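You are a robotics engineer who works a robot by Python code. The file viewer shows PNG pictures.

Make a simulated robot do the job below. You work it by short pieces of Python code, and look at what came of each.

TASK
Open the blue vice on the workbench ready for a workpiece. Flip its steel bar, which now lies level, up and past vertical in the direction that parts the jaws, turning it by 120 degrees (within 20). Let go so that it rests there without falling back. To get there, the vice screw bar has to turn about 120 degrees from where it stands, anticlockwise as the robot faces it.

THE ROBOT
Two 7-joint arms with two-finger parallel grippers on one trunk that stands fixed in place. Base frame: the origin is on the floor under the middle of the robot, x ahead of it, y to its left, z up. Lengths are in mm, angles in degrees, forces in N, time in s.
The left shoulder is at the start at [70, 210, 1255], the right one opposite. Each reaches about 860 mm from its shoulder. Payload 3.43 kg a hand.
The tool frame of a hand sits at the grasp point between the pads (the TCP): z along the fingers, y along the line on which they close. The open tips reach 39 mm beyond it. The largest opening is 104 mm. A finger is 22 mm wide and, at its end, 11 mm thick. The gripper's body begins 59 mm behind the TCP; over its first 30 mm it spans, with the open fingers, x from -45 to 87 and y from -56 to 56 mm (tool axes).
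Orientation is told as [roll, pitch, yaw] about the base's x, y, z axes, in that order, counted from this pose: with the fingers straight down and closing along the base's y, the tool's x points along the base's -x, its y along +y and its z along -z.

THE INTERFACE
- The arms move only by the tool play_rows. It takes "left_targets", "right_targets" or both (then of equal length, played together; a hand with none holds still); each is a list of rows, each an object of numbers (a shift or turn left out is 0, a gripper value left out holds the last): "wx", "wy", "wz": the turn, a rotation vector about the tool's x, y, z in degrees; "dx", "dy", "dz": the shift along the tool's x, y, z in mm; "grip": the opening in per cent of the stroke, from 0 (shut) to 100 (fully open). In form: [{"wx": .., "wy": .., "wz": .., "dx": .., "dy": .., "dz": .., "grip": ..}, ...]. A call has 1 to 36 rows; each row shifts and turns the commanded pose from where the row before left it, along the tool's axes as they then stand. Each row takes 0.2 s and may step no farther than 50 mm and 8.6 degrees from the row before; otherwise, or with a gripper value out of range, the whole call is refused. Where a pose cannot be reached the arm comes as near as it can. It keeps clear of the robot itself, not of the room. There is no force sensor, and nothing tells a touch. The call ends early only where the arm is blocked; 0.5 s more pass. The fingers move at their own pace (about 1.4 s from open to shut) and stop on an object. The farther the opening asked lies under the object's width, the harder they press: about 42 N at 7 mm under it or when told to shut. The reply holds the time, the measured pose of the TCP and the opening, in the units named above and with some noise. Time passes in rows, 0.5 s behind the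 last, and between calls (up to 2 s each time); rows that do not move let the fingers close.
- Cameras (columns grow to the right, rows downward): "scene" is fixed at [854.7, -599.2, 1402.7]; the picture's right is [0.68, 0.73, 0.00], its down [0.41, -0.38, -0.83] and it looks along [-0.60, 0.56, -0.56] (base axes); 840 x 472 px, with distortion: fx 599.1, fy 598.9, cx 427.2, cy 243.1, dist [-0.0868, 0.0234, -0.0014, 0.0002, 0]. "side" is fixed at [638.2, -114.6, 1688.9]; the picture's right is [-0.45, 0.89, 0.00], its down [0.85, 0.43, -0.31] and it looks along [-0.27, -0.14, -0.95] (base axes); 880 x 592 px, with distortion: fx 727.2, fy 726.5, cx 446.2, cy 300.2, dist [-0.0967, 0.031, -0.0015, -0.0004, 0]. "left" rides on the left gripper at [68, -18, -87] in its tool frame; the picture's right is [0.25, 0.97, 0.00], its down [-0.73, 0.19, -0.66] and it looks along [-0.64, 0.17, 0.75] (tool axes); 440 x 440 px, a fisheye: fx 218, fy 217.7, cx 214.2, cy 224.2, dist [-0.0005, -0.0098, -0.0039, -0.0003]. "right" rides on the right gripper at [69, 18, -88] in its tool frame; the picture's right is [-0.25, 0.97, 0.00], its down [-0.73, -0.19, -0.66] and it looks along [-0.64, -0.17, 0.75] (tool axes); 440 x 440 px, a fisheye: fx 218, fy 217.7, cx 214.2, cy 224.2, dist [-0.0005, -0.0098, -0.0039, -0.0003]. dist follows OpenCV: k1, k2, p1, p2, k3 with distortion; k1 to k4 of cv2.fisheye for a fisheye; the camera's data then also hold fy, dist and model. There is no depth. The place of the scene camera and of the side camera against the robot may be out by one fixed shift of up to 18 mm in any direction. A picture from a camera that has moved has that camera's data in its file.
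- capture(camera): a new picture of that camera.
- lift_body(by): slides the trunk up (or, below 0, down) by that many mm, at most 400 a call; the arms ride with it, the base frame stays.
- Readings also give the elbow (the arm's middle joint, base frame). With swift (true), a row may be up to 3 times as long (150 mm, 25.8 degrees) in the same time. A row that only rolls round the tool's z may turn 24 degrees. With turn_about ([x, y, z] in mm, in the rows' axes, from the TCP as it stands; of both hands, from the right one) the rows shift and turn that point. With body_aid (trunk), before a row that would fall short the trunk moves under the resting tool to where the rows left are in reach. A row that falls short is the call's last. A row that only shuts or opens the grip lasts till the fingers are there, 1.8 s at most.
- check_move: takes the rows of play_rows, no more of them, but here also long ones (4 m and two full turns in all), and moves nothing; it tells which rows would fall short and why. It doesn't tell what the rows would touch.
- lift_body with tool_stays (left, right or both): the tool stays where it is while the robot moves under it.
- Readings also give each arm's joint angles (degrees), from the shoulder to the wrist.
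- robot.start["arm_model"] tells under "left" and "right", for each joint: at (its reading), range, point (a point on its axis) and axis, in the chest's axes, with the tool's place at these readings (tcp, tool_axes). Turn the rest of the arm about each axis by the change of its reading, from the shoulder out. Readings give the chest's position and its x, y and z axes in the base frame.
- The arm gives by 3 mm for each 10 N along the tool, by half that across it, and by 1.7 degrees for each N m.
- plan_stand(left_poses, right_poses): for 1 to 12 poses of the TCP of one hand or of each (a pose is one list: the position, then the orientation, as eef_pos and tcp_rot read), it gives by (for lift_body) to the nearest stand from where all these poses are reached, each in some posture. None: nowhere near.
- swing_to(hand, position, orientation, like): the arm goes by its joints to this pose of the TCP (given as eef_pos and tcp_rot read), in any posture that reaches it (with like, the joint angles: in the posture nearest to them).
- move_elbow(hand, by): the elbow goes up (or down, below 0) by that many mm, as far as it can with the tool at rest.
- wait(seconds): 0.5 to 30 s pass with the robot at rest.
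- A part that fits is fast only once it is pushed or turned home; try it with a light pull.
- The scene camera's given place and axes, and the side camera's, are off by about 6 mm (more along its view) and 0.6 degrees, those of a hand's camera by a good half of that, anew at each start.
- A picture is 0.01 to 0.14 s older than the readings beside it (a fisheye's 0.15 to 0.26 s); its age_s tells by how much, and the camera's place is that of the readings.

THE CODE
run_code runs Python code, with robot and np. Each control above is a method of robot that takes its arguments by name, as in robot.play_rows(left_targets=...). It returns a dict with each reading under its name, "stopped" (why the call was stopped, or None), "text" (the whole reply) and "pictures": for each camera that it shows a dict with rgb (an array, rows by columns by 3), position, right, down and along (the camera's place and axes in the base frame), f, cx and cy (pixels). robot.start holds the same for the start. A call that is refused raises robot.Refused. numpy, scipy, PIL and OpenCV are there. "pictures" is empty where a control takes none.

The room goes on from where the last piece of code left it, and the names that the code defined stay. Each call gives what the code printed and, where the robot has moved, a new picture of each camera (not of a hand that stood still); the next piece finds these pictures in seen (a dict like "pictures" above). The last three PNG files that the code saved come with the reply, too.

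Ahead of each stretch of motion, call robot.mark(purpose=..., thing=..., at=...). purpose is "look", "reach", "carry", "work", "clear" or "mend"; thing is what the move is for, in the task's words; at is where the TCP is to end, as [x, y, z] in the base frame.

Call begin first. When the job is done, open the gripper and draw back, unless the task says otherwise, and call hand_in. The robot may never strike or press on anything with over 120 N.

Request:
begin()

```text
The code runs in /workdir/runs/start0.
time: 0.0
left_eef_pos: [512.7, 10.2, 1163.6]
left_tcp_rot: [0.2, 0.1, 0.1]
left_opening: 103.7
left_joint angles: [140.5, -4.0, -139.8, 91.7, -34.1, 48.8, -172.2]
left_elbow: [313.0, 164.0, 1513.6]
right_eef_pos: [385.5, -404.5, 1076.9]
right_tcp_rot: [0.0, 0.1, 0.1]
right_opening: 104.1
right_joint angles: [-23.0, 128.4, 11.6, 122.1, -57.2, 20.9, 140.2]
right_elbow: [185.1, -483.6, 1450.6]
trunk travel left (down, up): [-750.0, 190.0]
chest position: [5.4, -3.1, 1254.7]
chest axes: [[1.0, -0.0004, -0.0035], [0.0004, 1.0, 0.0019], [0.0035, -0.0019, 1.0]]
at 0 s; pictures: scene, right, left, side
```

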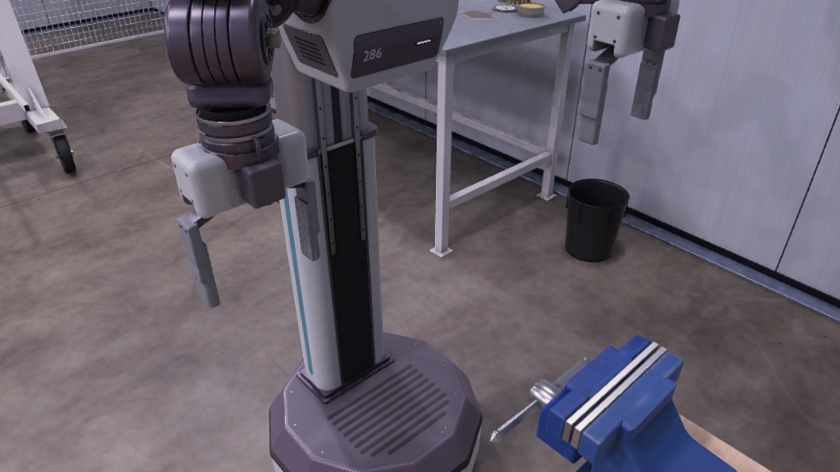

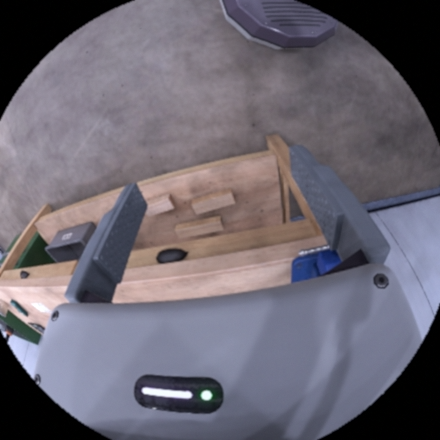

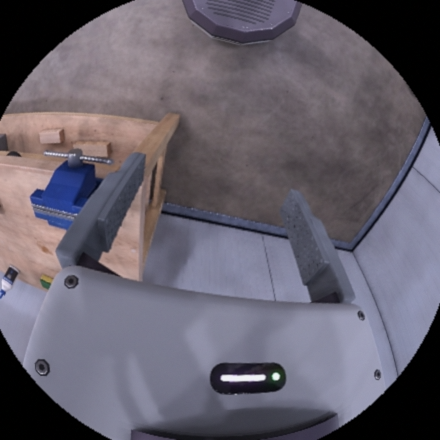

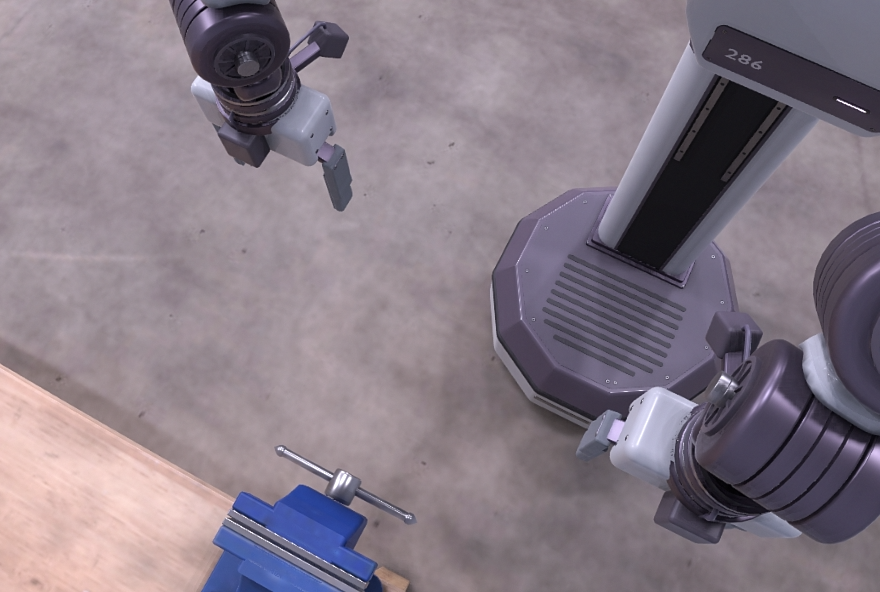

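```python
import numpy as np, cv2
from PIL import Image
S=robot.start
print(S.keys())
for k,v in S['pictures'].items():
    print(k,{a:b for a,b in v.items() if a!='rgb'})
print(S['arm_model'])
def crop(p,box,sc,name):
    im=Image.fromarray(p['rgb']).crop(box); im=im.resize((im.width*sc,im.height*sc),Image.BICUBIC); im.save(name)
P0=S['pictures']
crop(P0['scene'],(470,320,710,472),5,'a.png')
crop(P0['side'],(200,420,440,592),5,'b.png')
crop(P0['left'],(10,110,150,250),7,'c.png')
```

```text
dict_keys(['stopped', 'text', 'time', 'left_eef_pos', 'left_tcp_rot', 'left_opening', 'left_joint angles', 'left_elbow', 'right_eef_pos', 'right_tcp_rot', 'right_opening', 'right_joint angles', 'right_elbow', 'trunk travel left (down, up)', 'chest position', 'chest axes', 'pictures', 'arm_model'])
scene {'position': array([ 854.7, -599.2, 1402.7]), 'right': array([0.6831, 0.7303, 0.    ]), 'down': array([ 0.4104, -0.3839, -0.8271]), 'along': array([-0.6041,  0.565 , -0.562 ]), 'f': 599.1, 'cx': 427.2, 'cy': 243.1, 'fy': 598.9, 'dist': array([-0.0868,  0.0234, -0.0014,  0.0002,  0.    ]), 'model': 'radial', 'age_s': 0.042}
right {'position': array([ 317.2, -388.4, 1165. ]), 'right': array([0.2541, 0.9672, 0.002 ]), 'down': array([ 0.73  , -0.1932,  0.6556]), 'along': array([ 0.6344, -0.1651, -0.7552]), 'f': 218.0, 'cx': 214.2, 'cy': 224.2, 'fy': 217.7, 'dist': array([-0.0005, -0.0098, -0.0039, -0.0003]), 'model': 'fisheye', 'age_s': 0.183}
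left {'position': array([ 446.4,   -7.6, 1248.9]), 'right': array([-0.2522,  0.9677,  0.0016]), 'down': array([0.7305, 0.1893, 0.6561]), 'along': array([ 0.6346,  0.1667, -0.7547]), 'f': 218.0, 'cx': 214.2, 'cy': 224.2, 'fy': 217.7, 'dist': array([-0.0005, -0.0098, -0.0039, -0.0003]), 'model': 'fisheye', 'age_s': 0.239}
side {'position': array([ 638.2, -114.6, 1688.9]), 'right': array([-0.4482,  0.894 ,  0.    ]), 'down': array([ 0.8506,  0.4264, -0.3075]), 'along': array([-0.2749, -0.1378, -0.9515]), 'f': 727.2, 'cx': 446.2, 'cy': 300.2, 'fy': 726.5, 'dist': array([-0.0967,  0.031 , -0.0015, -0.0004,  0.    ]), 'model': 'radial', 'age_s': 0.023}
{'left': {'at': [140.46, -4.0, -139.84, 91.74, -34.13, 48.76, -172.19], 'range': [[-66.0, 170.0], [-23.0, 147.0], [-147.0, 147.0], [2.0, 144.0], [-84.0, 84.0], [-115.0, 115.0], [-172.0, 172.0]], 'point': [[65.7, 141.2, 0.2], [65.7, 211.9, 0.1], [133.0, 204.6, 82.3], [307.3, 168.1, 258.4], [448.2, 22.3, 160.5], [504.8, 14.4, 110.9], [505.1, 14.2, 55.9]], 'axis': [[0.0, -1.0, 0.0019], [-0.7734, 0.0012, 0.634], [-0.6324, 0.0683, -0.7716], [0.5325, 0.7617, -0.3691], [-0.6492, 0.0878, -0.7555], [0.1361, 0.9907, -0.0018], [-0.0051, 0.0025, 1.0]], 'slides': [False, False, False, False, False, False, False], 'tcp': [505.9, 13.9, -88.6], 'tool_axes': [[-1.0, 0.0003, -0.0051], [0.0003, 1.0, -0.0025], [0.0051, -0.0025, -1.0]]}, 'right': {'at': [-22.97, 128.37, 11.63, 122.08, -57.24, 20.88, 140.22], 'range': [[-66.0, 170.0], [-23.0, 147.0], [-147.0, 147.0], [2.0, 144.0], [-84.0, 84.0], [-115.0, 115.0], [-172.0, 172.0]], 'point': [[65.7, -136.4, 0.7], [65.7, -207.1, 0.9], [91.3, -290.5, 62.0], [180.2, -481.4, 197.6], [355.7, -383.2, 96.3], [376.9, -400.6, 25.7], [377.2, -400.7, -29.3]], 'axis': [[0.0, -1.0, 0.0019], [-0.922, 0.0007, 0.3871],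 [0.2403, -0.783, 0.5738], [0.1115, 0.6094, 0.785], [0.7157, -0.5973, 0.3621], [0.6402, 0.7682, 0.002], [0.006, -0.0024, -1.0]], 'slides': [False, False, False, False, False, False, False], 'tcp': [378.1, -401.1, -173.7], 'tool_axes': [[-1.0, 0.0004, -0.006], [0.0004, 1.0, -0.0024], [0.006, -0.0024, -1.0]]}}
at 0 s; pictures: a.png, b.png, c.png
```

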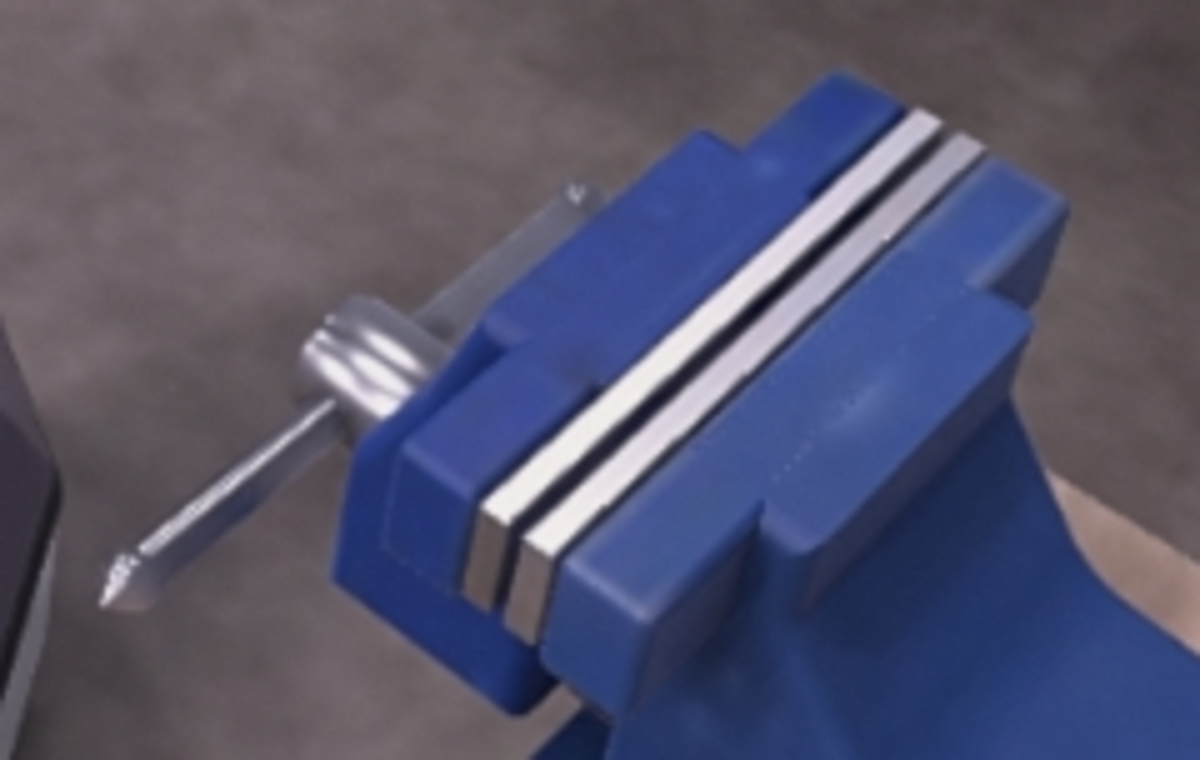

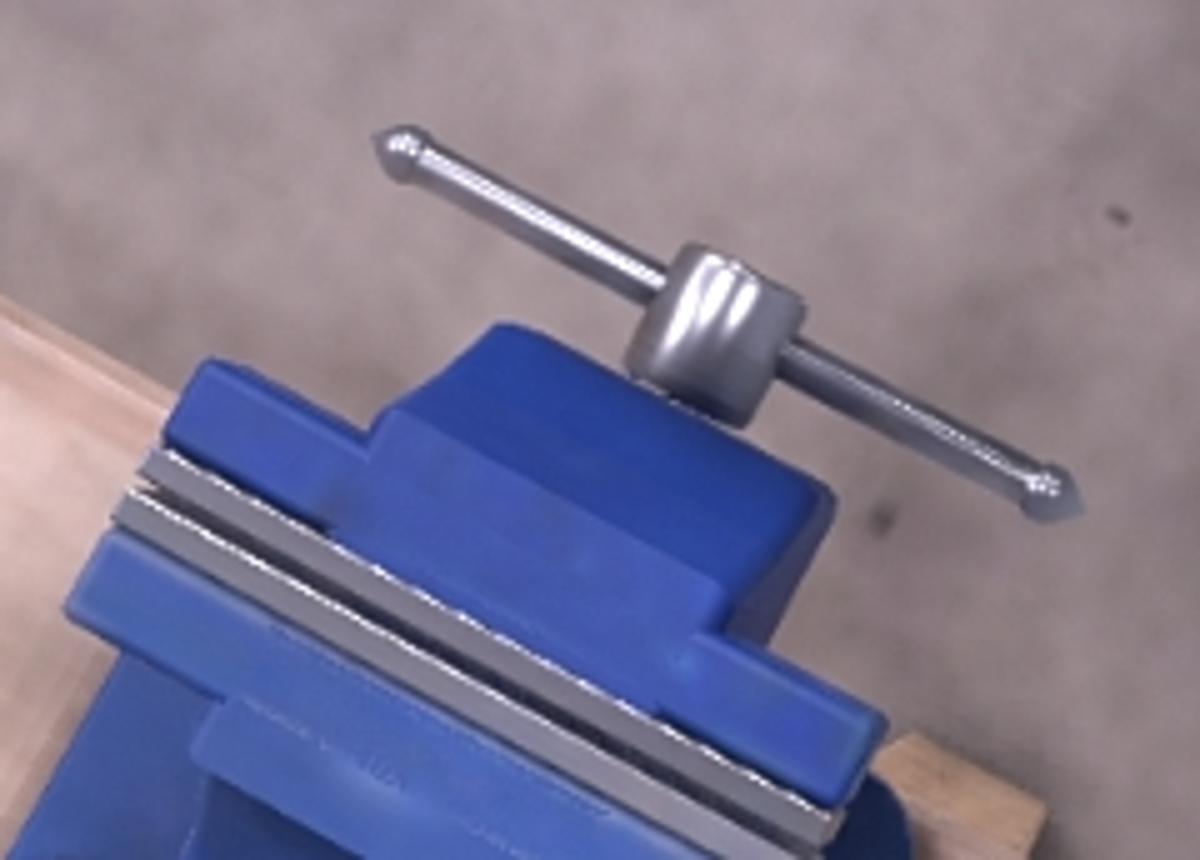

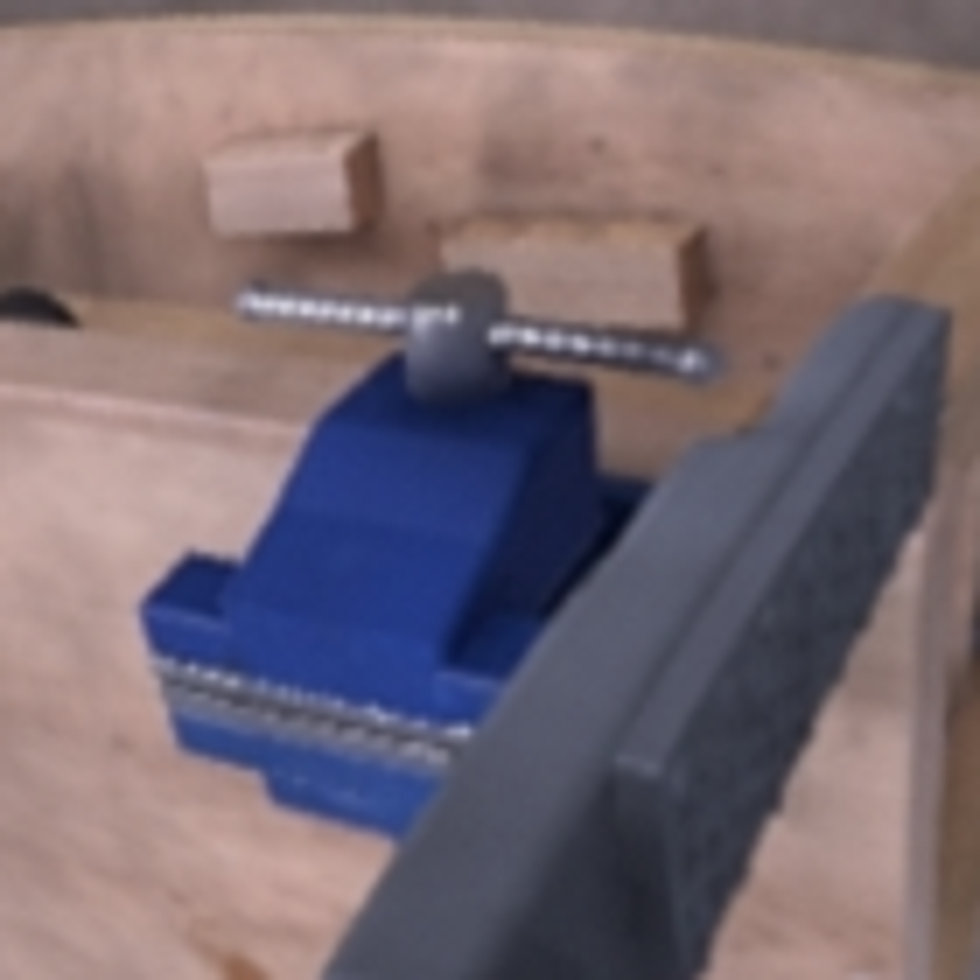

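```python
from scipy.spatial.transform import Rotation as Rot
from scipy.optimize import least_squares
def KD(p): return np.array([[p['f'],0,p['cx']],[0,p['fy'],p['cy']],[0,0,1.]]),np.array(p['dist'],float)
def Rc(p): return np.array([p['right'],p['down'],p['along']],float)
def ray(p,uv):
    K,D=KD(p); a=np.array(uv,float).reshape(1,1,2)
    n=(cv2.fisheye.undistortPoints(a,K,D) if p['model']=='fisheye' else cv2.undistortPoints(a,K,D)).ravel()
    d=Rc(p).T@np.array([n[0],n[1],1]); return np.array(p['position'],float),d/np.linalg.norm(d)
def proj(p,X):
    K,D=KD(p); X=np.atleast_2d(np.array(X,float)); c=(X-p['position'])@Rc(p).T
    if p['model']=='fisheye':
        r=np.hypot(c[:,0],c[:,1]); th=np.arctan2(r,c[:,2]); td=th*(1+D[0]*th**2+D[1]*th**4+D[2]*th**6+D[3]*th**8)
        return np.c_[K[0,0]*td*c[:,0]/r+K[0,2],K[1,1]*td*c[:,1]/r+K[1,2]]
    return cv2.projectPoints(c.reshape(-1,1,3),np.zeros(3),np.zeros(3),K,D)[0].reshape(-1,2)
def tri(rs):
    A=np.zeros((3,3));b=np.zeros(3)
    for o,d in rs:
        M=np.eye(3)-np.outer(d,d);A+=M;b+=M@o
    X=np.linalg.solve(A,b)
    return X,[round(float(np.linalg.norm(np.cross(X-o,d))),1) for o,d in rs]
def un(box,sc,u,v): return (box[0]+(u+.5)/sc-.5, box[1]+(v+.5)/sc-.5)
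sc_=lambda u,v: ray(P0['scene'],un((470,320),5,u,v))
sd_=lambda u,v: ray(P0['side'],un((200,420),5,u,v))
lf_=lambda u,v: ray(P0['left'],un((10,110),7,u,v))
pts={'Rball':[sc_(128,585),sd_(402,153),lf_(255,302)],
'Rtip':[sc_(100,607),sd_(371,138),lf_(232,300)],
'Lball':[sc_(578,200),sd_(1048,493),lf_(695,362)],
'jawRfront':[sc_(482,505),sd_(160,447),lf_(150,657)],
'jawLfront':[sc_(917,108),sd_(840,818)],
'jawRback':[sc_(552,556),sd_(113,522)],
'castR':[sc_(487,325),sd_(385,412),lf_(272,515)],
'castL':[sc_(703,130),sd_(725,590)],
'hub':[sc_(365,368),sd_(725,318),lf_(457,330)]}
for k,r in pts.items():
    print(k,tri(r)[0].round(1),tri(r)[1], 'fixed only',tri(r[:2])[0].round(1),tri(r[:2])[1])
```

```text
Rball [ 633.8 -301.8  921.7] [5.9, 10.4, 7.5] fixed only [ 639.3 -305.2  937.5] [3.7, 3.7]
Rtip [ 633.8 -309.8  922.4] [5.7, 10.3, 7.4] fixed only [ 639.3 -312.7  937.5] [4.0, 4.0]
Lball [ 633.6 -151.5  923.1] [5.1, 9.4, 6.7] fixed only [ 638.4 -155.8  935. ] [4.5, 4.5]
jawRfront [ 700.9 -296.7 1000.5] [6.0, 9.6, 7.4] fixed only [ 704.6 -299.  1013.3] [4.3, 4.3]
jawLfront [ 704.5 -158.7 1009.7] [4.5, 4.5] fixed only [ 704.5 -158.7 1009.7] [4.5, 4.5]
jawRback [ 719.4 -299.7 1014.2] [4.8, 4.8] fixed only [ 719.4 -299.7 1014.2] [4.8, 4.8]
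castR [ 671.1 -258.6  984.1] [11.9, 18.6, 16.9] fixed only [ 680.7 -265.6 1012. ] [3.9, 3.9]
castL [ 679.6 -195.5 1011.2] [4.1, 4.1] fixed only [ 679.6 -195.5 1011.2] [4.1, 4.1]
hub [ 632.8 -225.5  924.3] [5.8, 9.8, 6.6] fixed only [ 637.5 -230.   938. ] [4.5, 4.5]
at 0 s; pictures: none, as the robot has not moved
```

```python
R0=np.diag([-1.,1,-1])
def Rtool(rpy): return Rot.from_euler('xyz',rpy,degrees=True).as_matrix()@R0
def tips(st,h):
    p=np.array(st[h+'_eef_pos']);R=Rtool(st[h+'_tcp_rot']);o=st[h+'_opening']/2
    out=[]
    for s in(-1,1):
        out.append([p+R@np.array([x,s*(o+y),39]) for x,y in((-11,0),(11,0),(11,11),(-11,11))])
    return np.array(out)
def overlay(p,box,sc,polys,name=None,col=(0,255,0)):
    im=np.array(Image.fromarray(p['rgb']).crop(box).resize(((box[2]-box[0])*sc,(box[3]-box[1])*sc),Image.BICUBIC))
    for pl in polys:
        q=(proj(p,pl)-box[:2]+.5)*sc-.5
        cv2.polylines(im,[q.round().astype(np.int32)],True,col,1)
    if name: Image.fromarray(im).save(name)
    return im
allt=list(tips(S,'left'))+list(tips(S,'right'))
a=overlay(P0['scene'],(170,200,350,320),7,allt,'a.png')
b=overlay(P0['scene'],(560,60,700,160),8,allt,'b.png')
c1=overlay(P0['side'],(300,130,380,230),8,allt); c2=overlay(P0['side'],(560,390,640,490),8,allt)
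Image.fromarray(np.hstack([c1,c2])).save('c.png')
for c in('scene','side'):
    for t in allt: print(c,proj(P0[c],t).round(1).tolist())
```

```text
scene [[587.6, 137.1], [571.5, 131.2], [565.9, 133.9], [582.0, 139.8]]
scene [[635.2, 113.5], [619.7, 108.5], [624.3, 106.3], [639.7, 111.2]]
scene [[207.7, 304.9], [197.4, 294.2], [186.9, 299.0], [197.0, 310.0]]
scene [[299.6, 261.2], [288.2, 252.3], [296.9, 248.3], [308.4, 257.0]]
side [[596.8, 438.6], [607.9, 413.3], [595.0, 407.2], [583.9, 432.4]]
side [[720.2, 497.8], [730.1, 471.5], [743.2, 477.7], [733.4, 504.1]]
side [[252.3, 151.7], [263.5, 134.7], [254.4, 130.6], [243.2, 147.6]]
side [[341.1, 192.4], [351.8, 174.6], [361.5, 179.0], [350.8, 196.9]]
at 0 s; pictures: a.png, b.png, c.png
```

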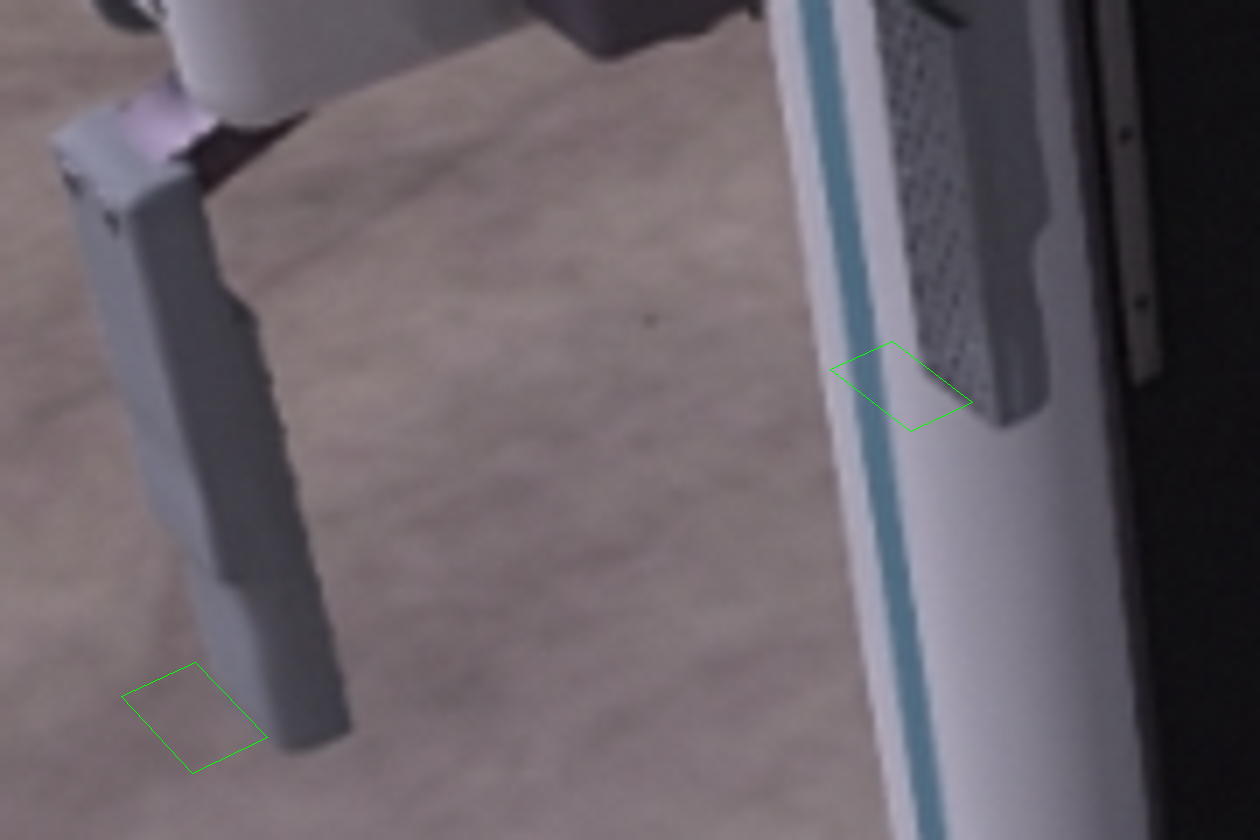

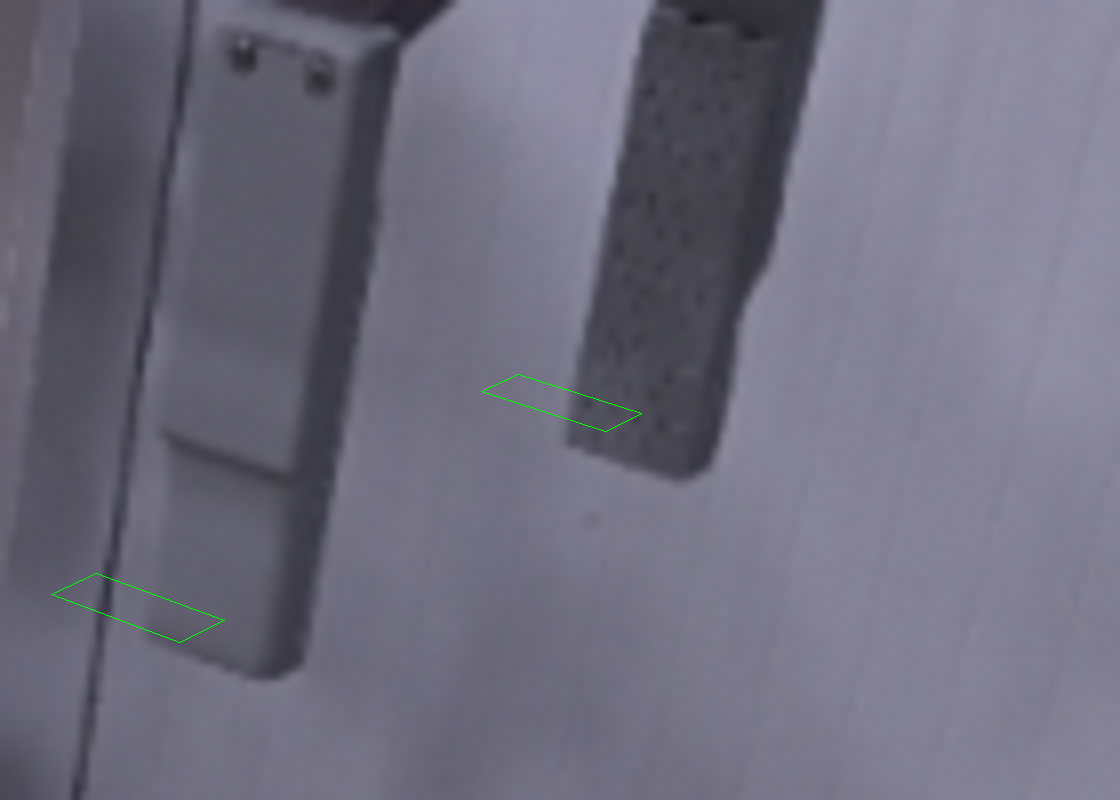

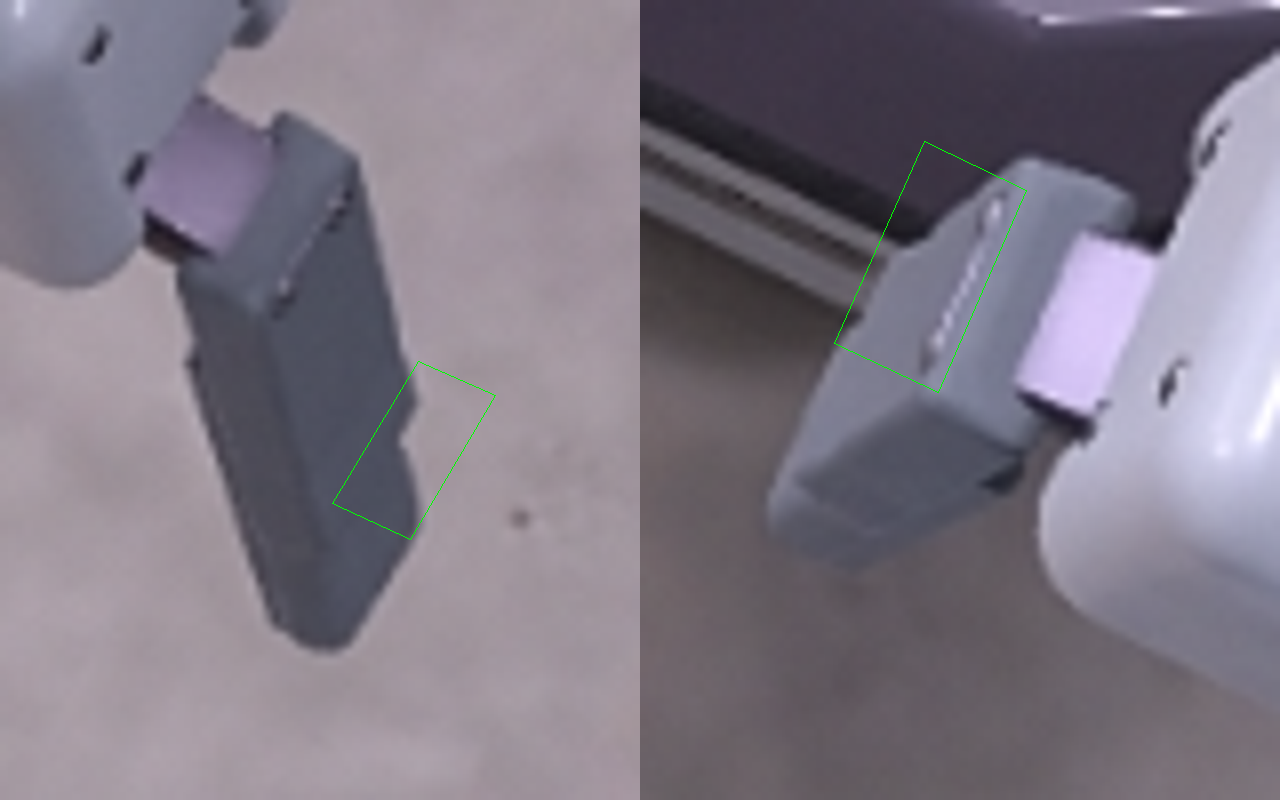

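```python
TL=tips(S,'left');TR=tips(S,'right')
known=[('scene',TR[0][0],un((170,200),7,353,730)),('scene',TR[0][3],un((170,200),7,283,759)),
('scene',TR[1][0],un((170,200),7,1003,429)),('scene',TR[1][1],un((170,200),7,922,370)),('scene',TR[1][3],un((170,200),7,1055,403)),
('scene',TL[0][0],un((560,60),8,304,664)),('scene',TL[0][3],un((560,60),8,263,686)),('scene',TL[0][2],un((560,60),8,140,638)),
('scene',TL[1][0],un((560,60),8,685,484)),('scene',TL[1][1],un((560,60),8,565,443)),('scene',TL[1][3],un((560,60),8,717,463)),
('side',TR[1][0],un((300,130),8,270,627)),('side',TR[1][3],un((300,130),8,342,662)),('side',TR[1][2],un((300,130),8,426,520)),
('side',TL[0][0],un((560,390),8,858-640,577)),('side',TL[0][3],un((560,390),8,758-640,530))]
A=lambda u,v:('scene',un((470,320),5,u,v));B=lambda u,v:('side',un((200,420),5,u,v));C=lambda u,v:('left',un((10,110),7,u,v))
obs={'Rball':[A(128,585),B(402,153),C(255,302)],
'Rtip':[A(100,607),B(371,138),C(232,300)],
'Lball':[A(578,200),B(1048,493),C(695,362)],
'Ltip':[B(1085,511),C(727,364)],
'jawRfront':[A(482,505),B(160,447),C(150,657)],
'jawLfront':[A(917,108),B(840,818)],
'jawRback':[A(552,556),B(113,522)],
'castR':[A(487,325),B(385,412)],
'castL':[A(703,130),B(725,590)]}
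def adj(p,t,w):
    q=dict(p);q['position']=np.array(p['position'])+t;R=Rot.from_rotvec(np.radians(w)).as_matrix()
    for k in('right','down','along'):q[k]=R@np.array(p[k])
    return q
names=list(obs)
def cams(x):
    return {'scene':adj(P0['scene'],x[0:3]+x[3:6],x[6:9]),'side':adj(P0['side'],x[0:3]+x[9:12],x[12:15]),'left':adj(P0['left'],x[15:18],x[18:21])}
def res(x):
    c=cams(x);r=[x[0:3]/10,x[3:6]/4,x[6:9]/.4,x[9:12]/4,x[12:15]/.4,x[15:18]/2,x[18:21]/.25]
    for n,X,uv in known:r.append((proj(c[n],X)[0]-uv)/1.0)
    for i,k in enumerate(names):
        for n,uv in obs[k]:r.append((proj(c[n],x[21+3*i:24+3*i])[0]-uv)/.7)
    return np.concatenate(r)
x0=np.r_[np.zeros(21),np.concatenate([tri([ray(P0[n],uv) for n,uv in obs[k]])[0] for k in names])]
sol=least_squares(res,x0);x=sol.x;print(x[:21].round(2),sol.cost)
cov=np.linalg.inv(sol.jac.T@sol.jac);sd=np.sqrt(np.diag(cov))
for i,k in enumerate(names):print(k,x[21+3*i:24+3*i].round(1),sd[21+3*i:24+3*i].round(1))
CAM=cams(x);print(res(x)[21:].round(1))
```

```text
[-7.91 -7.28  1.46  4.29 -3.44  1.72  0.59 -0.28  0.59 -5.56  2.27 -1.49
  0.5   0.55  0.32 -1.76 -2.27  2.36 -0.43  0.04 -0.22] 16.68364903749496
Rball [ 623.1 -303.8  924.9] [0.9 0.9 1.5]
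Rtip [ 623.2 -311.6  925.1] [0.9 0.9 1.5]
Lball [ 622.  -152.8  928.3] [0.9 1.  1.4]
Ltip [ 621.7 -144.3  928.6] [1.1 1.1 3. ]
jawRfront [ 690.  -297.5 1003.7] [0.8 0.9 1.5]
jawLfront [ 689.4 -155.8 1004.8] [0.8 0.9 1.5]
jawRback [ 705.2 -298.3 1004.9] [0.8 0.9 1.6]
castR [ 665.6 -263.9 1003.9] [0.8 0.9 1.5]
castL [ 664.2 -193.1 1005.3] [0.8 0.9 1.4]
[ 0.9 -0.5  0.4  0.2 -1.1  0.5 -1.  -0.   0.1  0.2  0.6 -0.   0.2 -0.1
 -0.4 -0.3 -0.1 -0.3 -0.5 -0.4  0.4  0.2 -0.9 -0.1 -0.1  0.1  0.3 -0.1
  0.4  0.1 -0.1 -0.4 -0.2  0.1  0.4  0.6 -1.2 -0.4  0.2  0.1  0.1  0.
 -0.4 -0.3  0.3 -0.2 -0.4 -0.1  0.4 -0.4 -0.  -0.   0.1  0.1 -0.   0.3
  0.4 -0.2 -0.3  0.7 -0.2 -0.  -0.   0.2  0.6  0.2  0.  -0.7 -0.3 -0.1
 -0.   0.3 -0.2 -0.  -0.   0.2]
at 0 s; pictures: none, as the robot has not moved
```

```python
def onz(r,z): o,d=r; return o+d*(z-o[2])/d[2]
def onx(r,x): o,d=r; return o+d*(x-o[0])/d[0]
sd2=lambda u,v: ray(CAM['side'],un((200,420),5,u,v)); sc2=lambda u,v: ray(CAM['scene'],un((470,320),5,u,v)); lf2=lambda u,v: ray(CAM['left'],un((10,110),7,u,v))
for uv in((685,240),(808,298),(625,368),(748,428),(560,218),(541,254)):print(uv,onz(sd2(*uv),926.6).round(1))
print('cast front top R',tri([sd2(497,322),sc2(360,445),lf2(325,425)]))
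print('cast front top L',tri([sd2(830,487),lf2(530,447)]))
AM=S['arm_model']['right']
def fk(q,st=S):
    T=np.eye(4);pts=[]
    for i in range(7):
        a=np.array(AM['axis'][i]);a/=np.linalg.norm(a);p=np.array(AM['point'][i])
        pts.append(T[:3,:3]@p+T[:3,3])
        R=Rot.from_rotvec(a*np.radians(q[i]-AM['at'][i])).as_matrix();M=np.eye(4);M[:3,:3]=R;M[:3,3]=p-R@p;T=T@M
    Cx=np.array(st['chest axes']).T;c=np.array(st['chest position'])
    return c+Cx@(T[:3,:3]@AM['tcp']+T[:3,3]),Cx@T[:3,:3]@np.array(AM['tool_axes']).T,[c+Cx@p for p in pts]
print(fk(AM['at'])[:2])
def rows_from(p0,R0_,poses,grips=None):
    rows=[];p,R=np.array(p0,float),R0_
    for i,(p1,R1) in enumerate(poses):
        d=R.T@(p1-p);w=Rot.from_matrix(R.T@R1).as_rotvec(degrees=True)
        r=dict(dx=d[0],dy=d[1],dz=d[2],wx=w[0],wy=w[1],wz=w[2]);r={k:float(v) for k,v in r.items()}
        if grips is not None and grips[i] is not None:r['grip']=float(grips[i])
        rows.append(r);p,R=p1,R1
    return rows
Cc=np.array([622.5,-228.2,926.6]);ax=np.array([1,0.005,0.]);ax/=np.linalg.norm(ax)
u0=np.array([0.005,-1,-0.02]);u0-=ax*(u0@ax);u0/=np.linalg.norm(u0)
def grasp_pose(th,rad=60,back=27,sgn=1):
    u=Rot.from_rotvec(-ax*np.radians(th)).apply(u0)
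    xx=sgn*u;R=np.c_[xx,np.cross(ax,xx),ax]
    return Cc+u*rad-ax*back,R
def rpy(R): return Rot.from_matrix(R@R0).as_euler('xyz',degrees=True)
def ease(n):
    v=np.minimum(1,np.minimum(np.arange(1,n+1),np.arange(n,0,-1))/3.5);return np.cumsum(v)/v.sum()
p0=np.array(S['right_eef_pos']);Rs=Rtool(S['right_tcp_rot'])
def lin(p0,R0_,p1,R1,ss):
    w=Rot.from_matrix(R0_.T@R1).as_rotvec()
    return [(p0+(p1-p0)*s,R0_@Rot.from_rotvec(w*s).as_matrix()) for s in ss]
for sgn in(1,-1):
    pp,Rp=grasp_pose(0,back=90,sgn=sgn)
    poses=lin(p0,Rs,pp,Rp,ease(19))+[grasp_pose(0,sgn=sgn,back=58),grasp_pose(0,sgn=sgn)]+[grasp_pose(t,sgn=sgn) for t in np.arange(10,131,10)]
    r=robot.check_move(right_targets=rows_from(p0,Rs,poses));print(sgn,r['text'])
```

```text
(685, 240) [ 611.2 -242.9  926.6]
(808, 298) [ 609.9 -214.6  926.6]
(625, 368) [ 639.6 -241.1  926.6]
(748, 428) [ 638.5 -212.9  926.6]
(560, 218) [ 619.2 -268.1  926.6]
(541, 254) [ 627.5 -267.9  926.6]
cast front top R (array([ 643.71954035, -261.96648973,  949.91275669]), [2.5, 0.8, 2.6])
cast front top L (array([ 640.44070739, -190.25122723,  951.44491952]), [0.2, 0.2])
(array([ 382.73161, -404.02121, 1078.91456]), array([[-1.00002084e+00,  7.91600000e-04,  2.49904000e-03],
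       [ 8.11400000e-04,  1.00000440e+00, -5.02400000e-04],
       [-2.49924000e-03, -5.01400000e-04, -1.00002556e+00]]))
1 right hand would fall short: row 10, 11, 12, 13, 14, 15, 16, 17, 18, 19, 20, 21, 22, 23, 24, 25, 26, 27, 28, 29, 30, 31, 32, 33, 34 (row 10: joint 1, 2 at its end (1 is at the shoulder); short by 6.0 mm and 3.0 degrees; another posture of the arm reaches the last pose; with body_aid the robot looks for a place from which the rows are in reach)
-1 every row is in reach
at 0 s; pictures: scene, side
```

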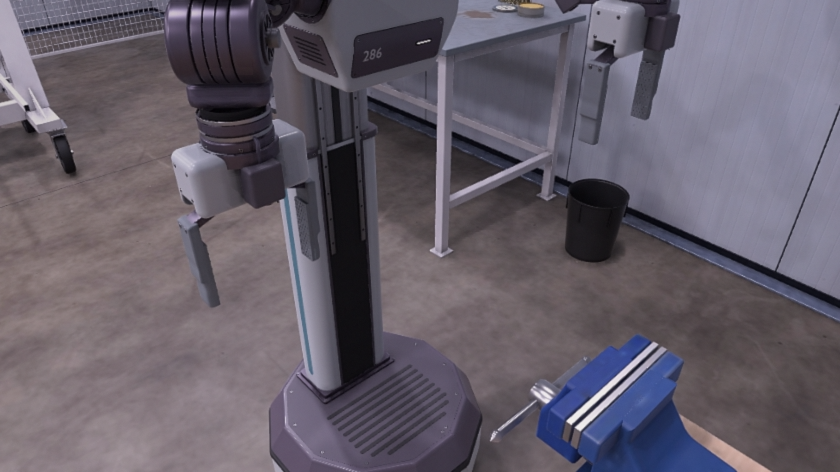

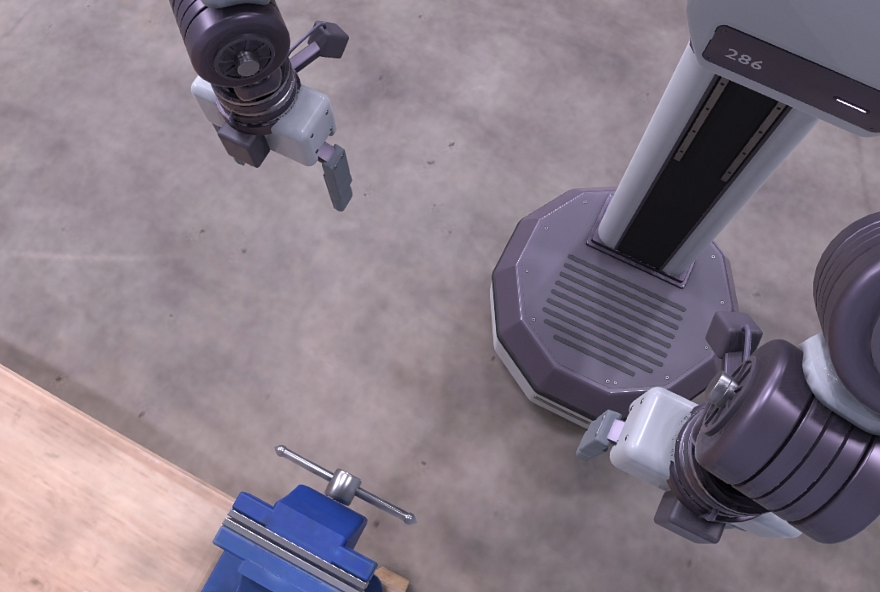

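```python
rng=np.array(AM['range'])
def ik(q0,p,R,st=S):
    mid=rng.mean(1);hw=(rng[:,1]-rng[:,0])/2
    def f(q):
        P,Q,_=fk(q,st);U,_,V=np.linalg.svd(Q);Q=U@V
        return np.r_[P-p,Rot.from_matrix(R.T@Q).as_rotvec(degrees=True)*4,(q-q0)*.02,((q-mid)/hw)**5*.3]
    s=least_squares(f,np.clip(q0,rng[:,0]+.01,rng[:,1]-.01),bounds=(rng[:,0],rng[:,1]));return s.x,np.linalg.norm(s.fun[:6])
for sgn in(-1,1):
    pp,Rp=grasp_pose(0,back=90,sgn=sgn)
    poses=lin(p0,Rs,pp,Rp,ease(19))+[grasp_pose(0,sgn=sgn,back=58),grasp_pose(0,sgn=sgn)]+[grasp_pose(t,sgn=sgn) for t in np.arange(10,131,10)]
    q=np.array(AM['at'])
    for i,(p,R) in enumerate(poses):
        q,e=ik(q,p,R)
        if i%3==0:print(sgn,i,q.round(0),round(e,1),fk(q)[2][3].round(0),fk(q)[2][5].round(0))
```

```text
-1 0 [-24. 127.  12. 121. -56.  20. 141.] 0.0 [ 186. -489. 1444.] [ 384. -407. 1274.]
-1 3 [-22. 115.  12. 123. -51.  12. 148.] 0.0 [ 156. -528. 1391.] [ 368. -421. 1243.]
-1 6 [-20.  99.  10. 126. -43.  -2. 153.] 0.0 [ 120. -560. 1303.] [ 344. -425. 1190.]
-1 9 [-17.  82.   2. 127. -30. -16. 149.] 0.0 [  86. -562. 1201.] [ 324. -411. 1122.]
-1 12 [-16.  59.  -2. 124. -14. -24. 134.] 0.0 [  50. -513. 1068.] [ 315. -377. 1045.]
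-1 15 [-13.  35.  -7. 117.   4. -18. 115.] 0.0 [  33. -409.  962.] [ 321. -325.  968.]
-1 18 [-11.  23.  -9. 110.  13.  -9. 110.] 0.0 [  39. -344.  926.] [ 333. -290.  925.]
-1 21 [  0.  23. -12. 101.  12. -11. 102.] 0.0 [ 103. -344.  926.] [ 396. -289.  936.]
-1 24 [  2.  27. -18. 106.  17. -18.  73.] 0.0 [ 112. -361.  935.] [ 396. -276.  964.]
-1 27 [  5.  27. -24. 110.  23. -23.  41.] 0.0 [ 126. -363.  938.] [ 396. -251.  983.]
-1 30 [  8.  26. -31. 110.  30. -25.   7.] 0.0 [ 140. -353.  936.] [ 396. -220.  986.]
-1 33 [ 10.  25. -38. 108.  37. -24. -25.] 0.0 [ 152. -341.  933.] [ 396. -192.  973.]
1 0 [-25. 129.  13. 122. -57.  19. 140.] 0.0 [ 192. -483. 1450.] [ 384. -398. 1274.]
1 3 [-32. 132.  17. 131. -55.  -3. 142.] 0.0 [ 223. -469. 1448.] [ 367. -351. 1243.]
1 6 [-46. 139.  22. 139. -56. -33. 146.] 0.0 [ 289. -434. 1427.] [ 343. -305. 1190.]
1 9 [-66. 147.  28. 139. -75. -62. 161.] 6.3 [ 361. -392. 1355.] [ 326. -285. 1126.]
1 12 [-66. 147.   9. 134.  -7. -84.  91.] 26.7 [ 358. -400. 1350.] [ 324. -275. 1079.]
1 15 [-66. 147.  15. 131. -11. -83.  79.] 94.6 [ 359. -397. 1351.] [ 346. -263. 1084.]
1 18 [-66. 147.  16. 129.  -5. -80.  63.] 134.5 [ 359. -397. 1351.] [ 363. -254. 1087.]
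1 21 [-66. 147.   2. 116.  39. -58.  20.] 118.7 [ 356. -403. 1349.] [ 419. -301. 1087.]
1 24 [-66. 147.   4. 117.  43. -60. -15.] 103.2 [ 356. -402. 1349.] [ 419. -290. 1094.]
1 27 [-66. 147.   8. 119.  41. -63. -46.] 96.4 [ 357. -400. 1350.] [ 418. -267. 1103.]
1 30 [-66. 147.  16. 121.  29. -66. -71.] 99.9 [ 359. -397. 1351.] [ 416. -239. 1111.]
1 33 [-66. 147.  21. 123.  20. -67. -96.] 113.4 [ 360. -395. 1353.] [ 412. -224. 1115.]
at 0 s; pictures: none, as the robot has not moved
```

```python
RAD=55
pp,Rp=grasp_pose(0,rad=RAD,back=72,sgn=-1)
ss=ease(19)
poses=lin(p0,Rs,pp,Rp,ss)
# curve: finish sideways/height first, arrive along the screw axis
poses=[(p0+(pp-p0)*np.array([s**1.35,1-(1-s)**1.35,1-(1-s)**1.35]),R) for s,(p,R) in zip(ss,poses)]
rows=rows_from(p0,Rs,poses,[100-60*min(1,s*1.2) for s in ss])
chk=robot.check_move(right_targets=rows);print(chk['text'])
if 'every row' in chk['text']:
    robot.mark(purpose='reach',thing='steel bar of the blue vice',at=pp.round(1).tolist())
    r1=robot.play_rows(right_targets=rows);print(r1['text']);print(pp,rpy(Rp))
    print(Rot.from_matrix(Rp.T@Rtool(r1['right_tcp_rot'])).as_rotvec(degrees=True))
```

```text
code7:7: RuntimeWarning: invalid value encountered in scalar power
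  poses=[(p0+(pp-p0)*np.array([s**1.35,1-(1-s)**1.35,1-(1-s)**1.35]),R) for s,(p,R) in zip(ss,poses)]
Traceback (most recent call last):
  File "code7", line 9, in <module>
    chk=robot.check_move(right_targets=rows);print(chk['text'])
Refused: NaN is not a number from -1500 to 1500
at 0 s; pictures: none, as the robot has not moved
```

```python
ss=np.clip(ease(19),0,1)
poses=lin(p0,Rs,pp,Rp,ss)
poses=[(p0+(pp-p0)*np.array([s**1.35,1-(1-s)**1.35,1-(1-s)**1.35]),R) for s,(p,R) in zip(ss,poses)]
rows=rows_from(p0,Rs,poses,[100-60*min(1,s*1.2) for s in ss])
chk=robot.check_move(right_targets=rows);print(chk['text'])
if 'every row' in chk['text']:
    robot.mark(purpose='reach',thing='steel bar of the blue vice',at=pp.round(1).tolist())
    r1=robot.play_rows(right_targets=rows);print(r1['text']);print(pp,rpy(Rp))
    print(Rot.from_matrix(Rp.T@Rtool(r1['right_tcp_rot'])).as_rotvec(degrees=True))
```

```text
right hand would fall short: row 12, 13, 14, 15, 16, 17, 18, 19 (row 12: joint 1 at its end (1 is at the shoulder); short by 5.0 mm and 2.0 degrees; another posture of the arm reaches the last pose; with body_aid the robot looks for a place from which the rows are in reach)
at 0 s; pictures: scene, side
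```

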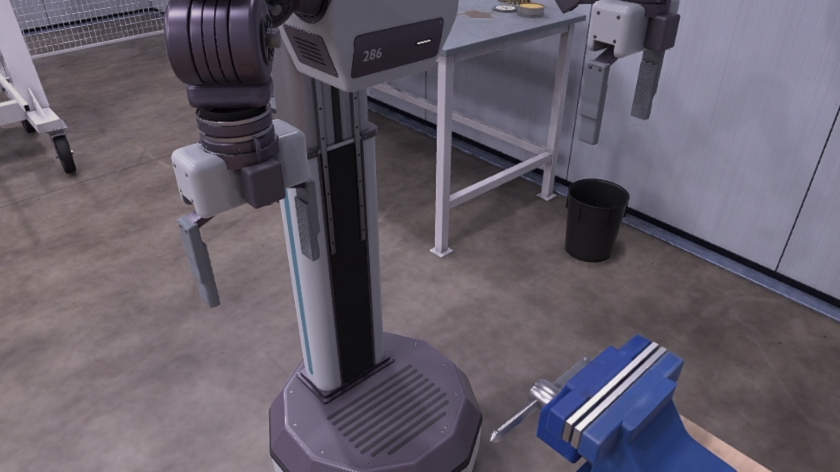

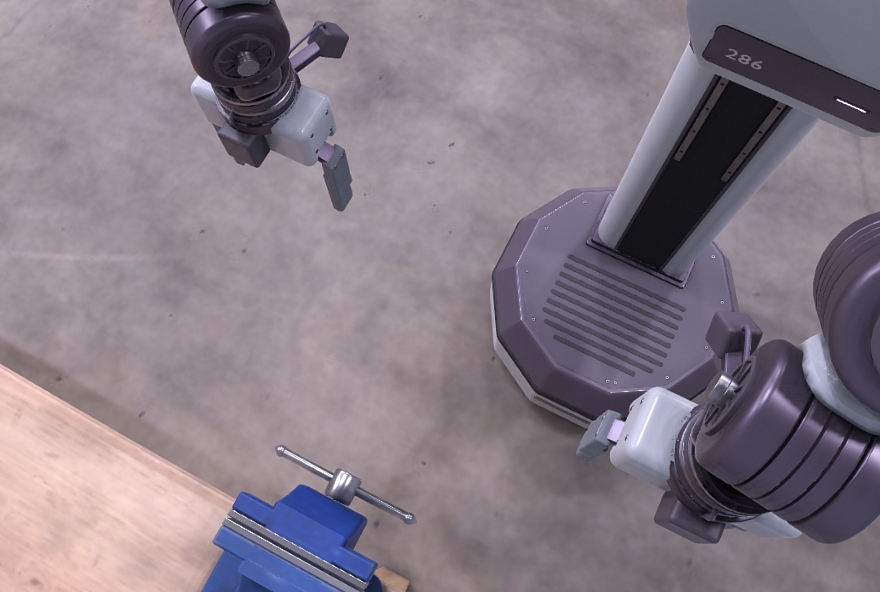

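```python
def path(ex,ey,ez,n=19):
    ss=np.clip(ease(n),0,1);ps=lin(p0,Rs,pp,Rp,ss)
    g=lambda s,e: s**e if e>=1 else 1-(1-s)**(1/e)
    return [(p0+(pp-p0)*np.array([g(s,ex),g(s,ey),g(s,ez)]),R) for s,(p,R) in zip(ss,ps)]
tail=[grasp_pose(0,rad=RAD,sgn=-1)]+[grasp_pose(t,rad=RAD,sgn=-1) for t in np.arange(10,131,10)]+[grasp_pose(125,rad=RAD,sgn=-1,back=130)]
for e in[(1,1,1),(1,1.3,1),(.8,1,1),(.8,1.3,1),(1,1,.8),(1,1.3,.8),(1.15,1,1),(1,.85,1)]:
    print(e,robot.check_move(right_targets=rows_from(p0,Rs,path(*e)+tail))['text'])
```

```text
(1, 1, 1) right hand would fall short: row 13, 14, 15, 16, 17, 18, 19, 20, 21, 22, 23, 24, 25, 26, 27, 28, 29, 30, 31, 32, 33, 34 (row 13: joint 1 at its end (1 is at the shoulder); short by 13.0 mm and 6.0 degrees; another posture of the arm reaches the last pose; with body_aid the robot looks for a place from which the rows are in reach)
(1, 1.3, 1) every row is in reach
(0.8, 1, 1) right hand would fall short: row 13, 14, 15, 16, 17, 18, 19, 20, 21, 22, 23, 24, 25, 26, 27, 28, 29, 30, 31, 32, 33, 34 (row 13: joint 1 at its end (1 is at the shoulder); short by 12.0 mm and 6.0 degrees; another posture of the arm reaches the last pose; with body_aid the robot looks for a place from which the rows are in reach)
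(0.8, 1.3, 1) right hand would fall short: row 13, 14, 15, 16, 17, 18, 19, 20, 21, 22, 23, 24, 25, 26, 27, 28, 29, 30, 31, 32, 33, 34 (row 13: joint 1 at its end (1 is at the shoulder); short by 12.0 mm and 6.0 degrees; another posture of the arm reaches the last pose; with body_aid the robot looks for a place from which the rows are in reach)
(1, 1, 0.8) right hand would fall short: row 13, 14, 15, 16, 17, 18, 19, 20, 21, 22, 23, 24, 25, 26, 27, 28, 29, 30, 31, 32, 33, 34 (row 13: joint 1 at its end (1 is at the shoulder); short by 16.0 mm and 8.0 degrees; another posture of the arm reaches the last pose; with body_aid the robot looks for a place from which the rows are in reach)
(1, 1.3, 0.8) right hand would fall short: row 13, 14, 15, 16, 17, 18, 19, 20, 21, 22, 23, 24, 25, 26, 27, 28, 29, 30, 31, 32, 33, 34 (row 13: joint 1 at its end (1 is at the shoulder); short by 15.0 mm and 7.0 degrees; another posture of the arm reaches the last pose; with body_aid the robot looks for a place from which the rows are in reach)
(1.15, 1, 1) every row is in reach
(1, 0.85, 1) right hand would fall short: row 13, 14, 15, 16, 17, 18, 19, 20, 21, 22, 23, 24, 25, 26, 27, 28, 29, 30, 31, 32, 33, 34 (row 13: joint 1 at its end (1 is at the shoulder); short by 14.0 mm and 6.0 degrees; another posture of the arm reaches the last pose; with body_aid the robot looks for a place from which the rows are in reach)
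at 0 s; pictures: scene, side
```

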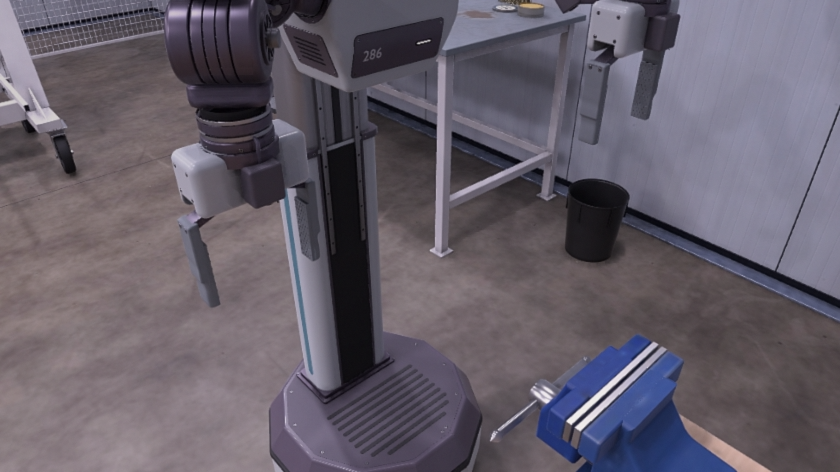

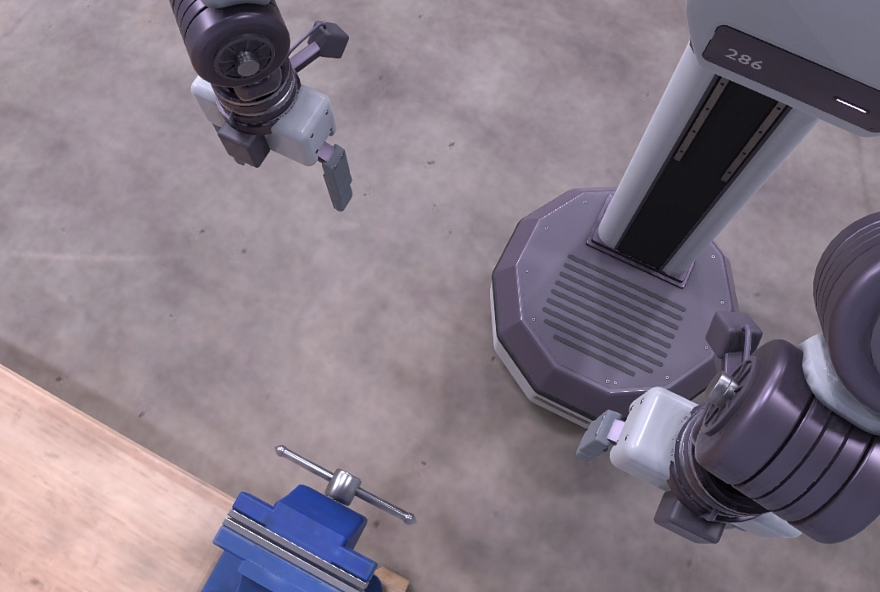

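```python
qa=np.array(AM['at']);qb,e=ik(np.array([-8,23,-10,108,13,-10,108.]),pp,Rp);print(qb.round(1),e)
def orth(Q): U,_,V=np.linalg.svd(Q);return U@V
def jpath(qa,qb,n):
    Pa,Qa,_=fk(qa);out=[]
    for s in np.clip(ease(n),0,1):
        P,Q,pt=fk(qa+(qb-qa)*s);out.append((P+(p0-Pa)*(1-s),orth(Q)))
    out[-1]=(pp,Rp);return out
jp=jpath(qa,qb,20)
for p,R in jp[::2]:print(p.round(0),(p+39*R[:,2]).round(0),R[:,2].round(2))
rows=rows_from(p0,Rs,jp)
print(max(np.linalg.norm([r['dx'],r['dy'],r['dz']]) for r in rows),max(np.linalg.norm([r['wx'],r['wy'],r['wz']]) for r in rows))
print(robot.check_move(right_targets=rows_from(p0,Rs,jp+tail))['text'])
st_=[(p,R) for p,R in path(1,1,1,20)]
for f in(.25,.5,.75):
    mix=[(a[0]*(1-f)+b[0]*f, a[1]@Rot.from_rotvec(Rot.from_matrix(a[1].T@b[1]).as_rotvec()*f).as_matrix()) for a,b in zip(st_,jp)]
    print(f,robot.check_move(right_targets=rows_from(p0,Rs,mix+tail))['text'][:300])
```

```text
[ -7.5  22.1 -10.1 107.1  12.7  -9.6 109.6] 0.00029573763366507865
[ 388. -403. 1072.] [ 389. -401. 1033.] [ 0.02  0.03 -1.  ]
[ 404. -392. 1052.] [ 409. -384. 1014.] [ 0.14  0.2  -0.97]
[ 428. -376. 1030.] [ 440. -361.  996.] [ 0.31  0.38 -0.87]
[ 454. -362. 1015.] [ 472. -342.  987.] [ 0.48  0.51 -0.72]
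[ 478. -351. 1004.] [ 503. -329.  983.] [ 0.64  0.55 -0.53]
[ 500. -343.  993.] [ 531. -322.  980.] [ 0.78  0.53 -0.34]
[ 519. -335.  980.] [ 553. -318.  973.] [ 0.88  0.44 -0.18]
[ 533. -324.  964.] [ 571. -312.  962.] [ 0.95  0.3  -0.06]
[ 544. -307.  944.] [ 583. -301.  944.] [ 0.99  0.14 -0.  ]
[ 550. -288.  929.] [ 589. -287.  929.] [1.   0.03 0.  ]
18.544556709984526 8.006579862863173
every row is in reach
0.25 right hand would fall short: row 13, 14, 15, 16, 17, 18, 19, 20, 21, 22, 23, 24, 25, 26, 27, 28, 29, 30, 31, 32, 33, 34, 35 (row 13: joint 1 at its end (1 is at the shoulder); short by 6.0 mm and 3.0 degrees; another posture of the arm reaches the last pose; with body_aid the robot looks for a place
0.5 every row is in reach
0.75 every row is in reach
at 0 s; pictures: scene, side
```

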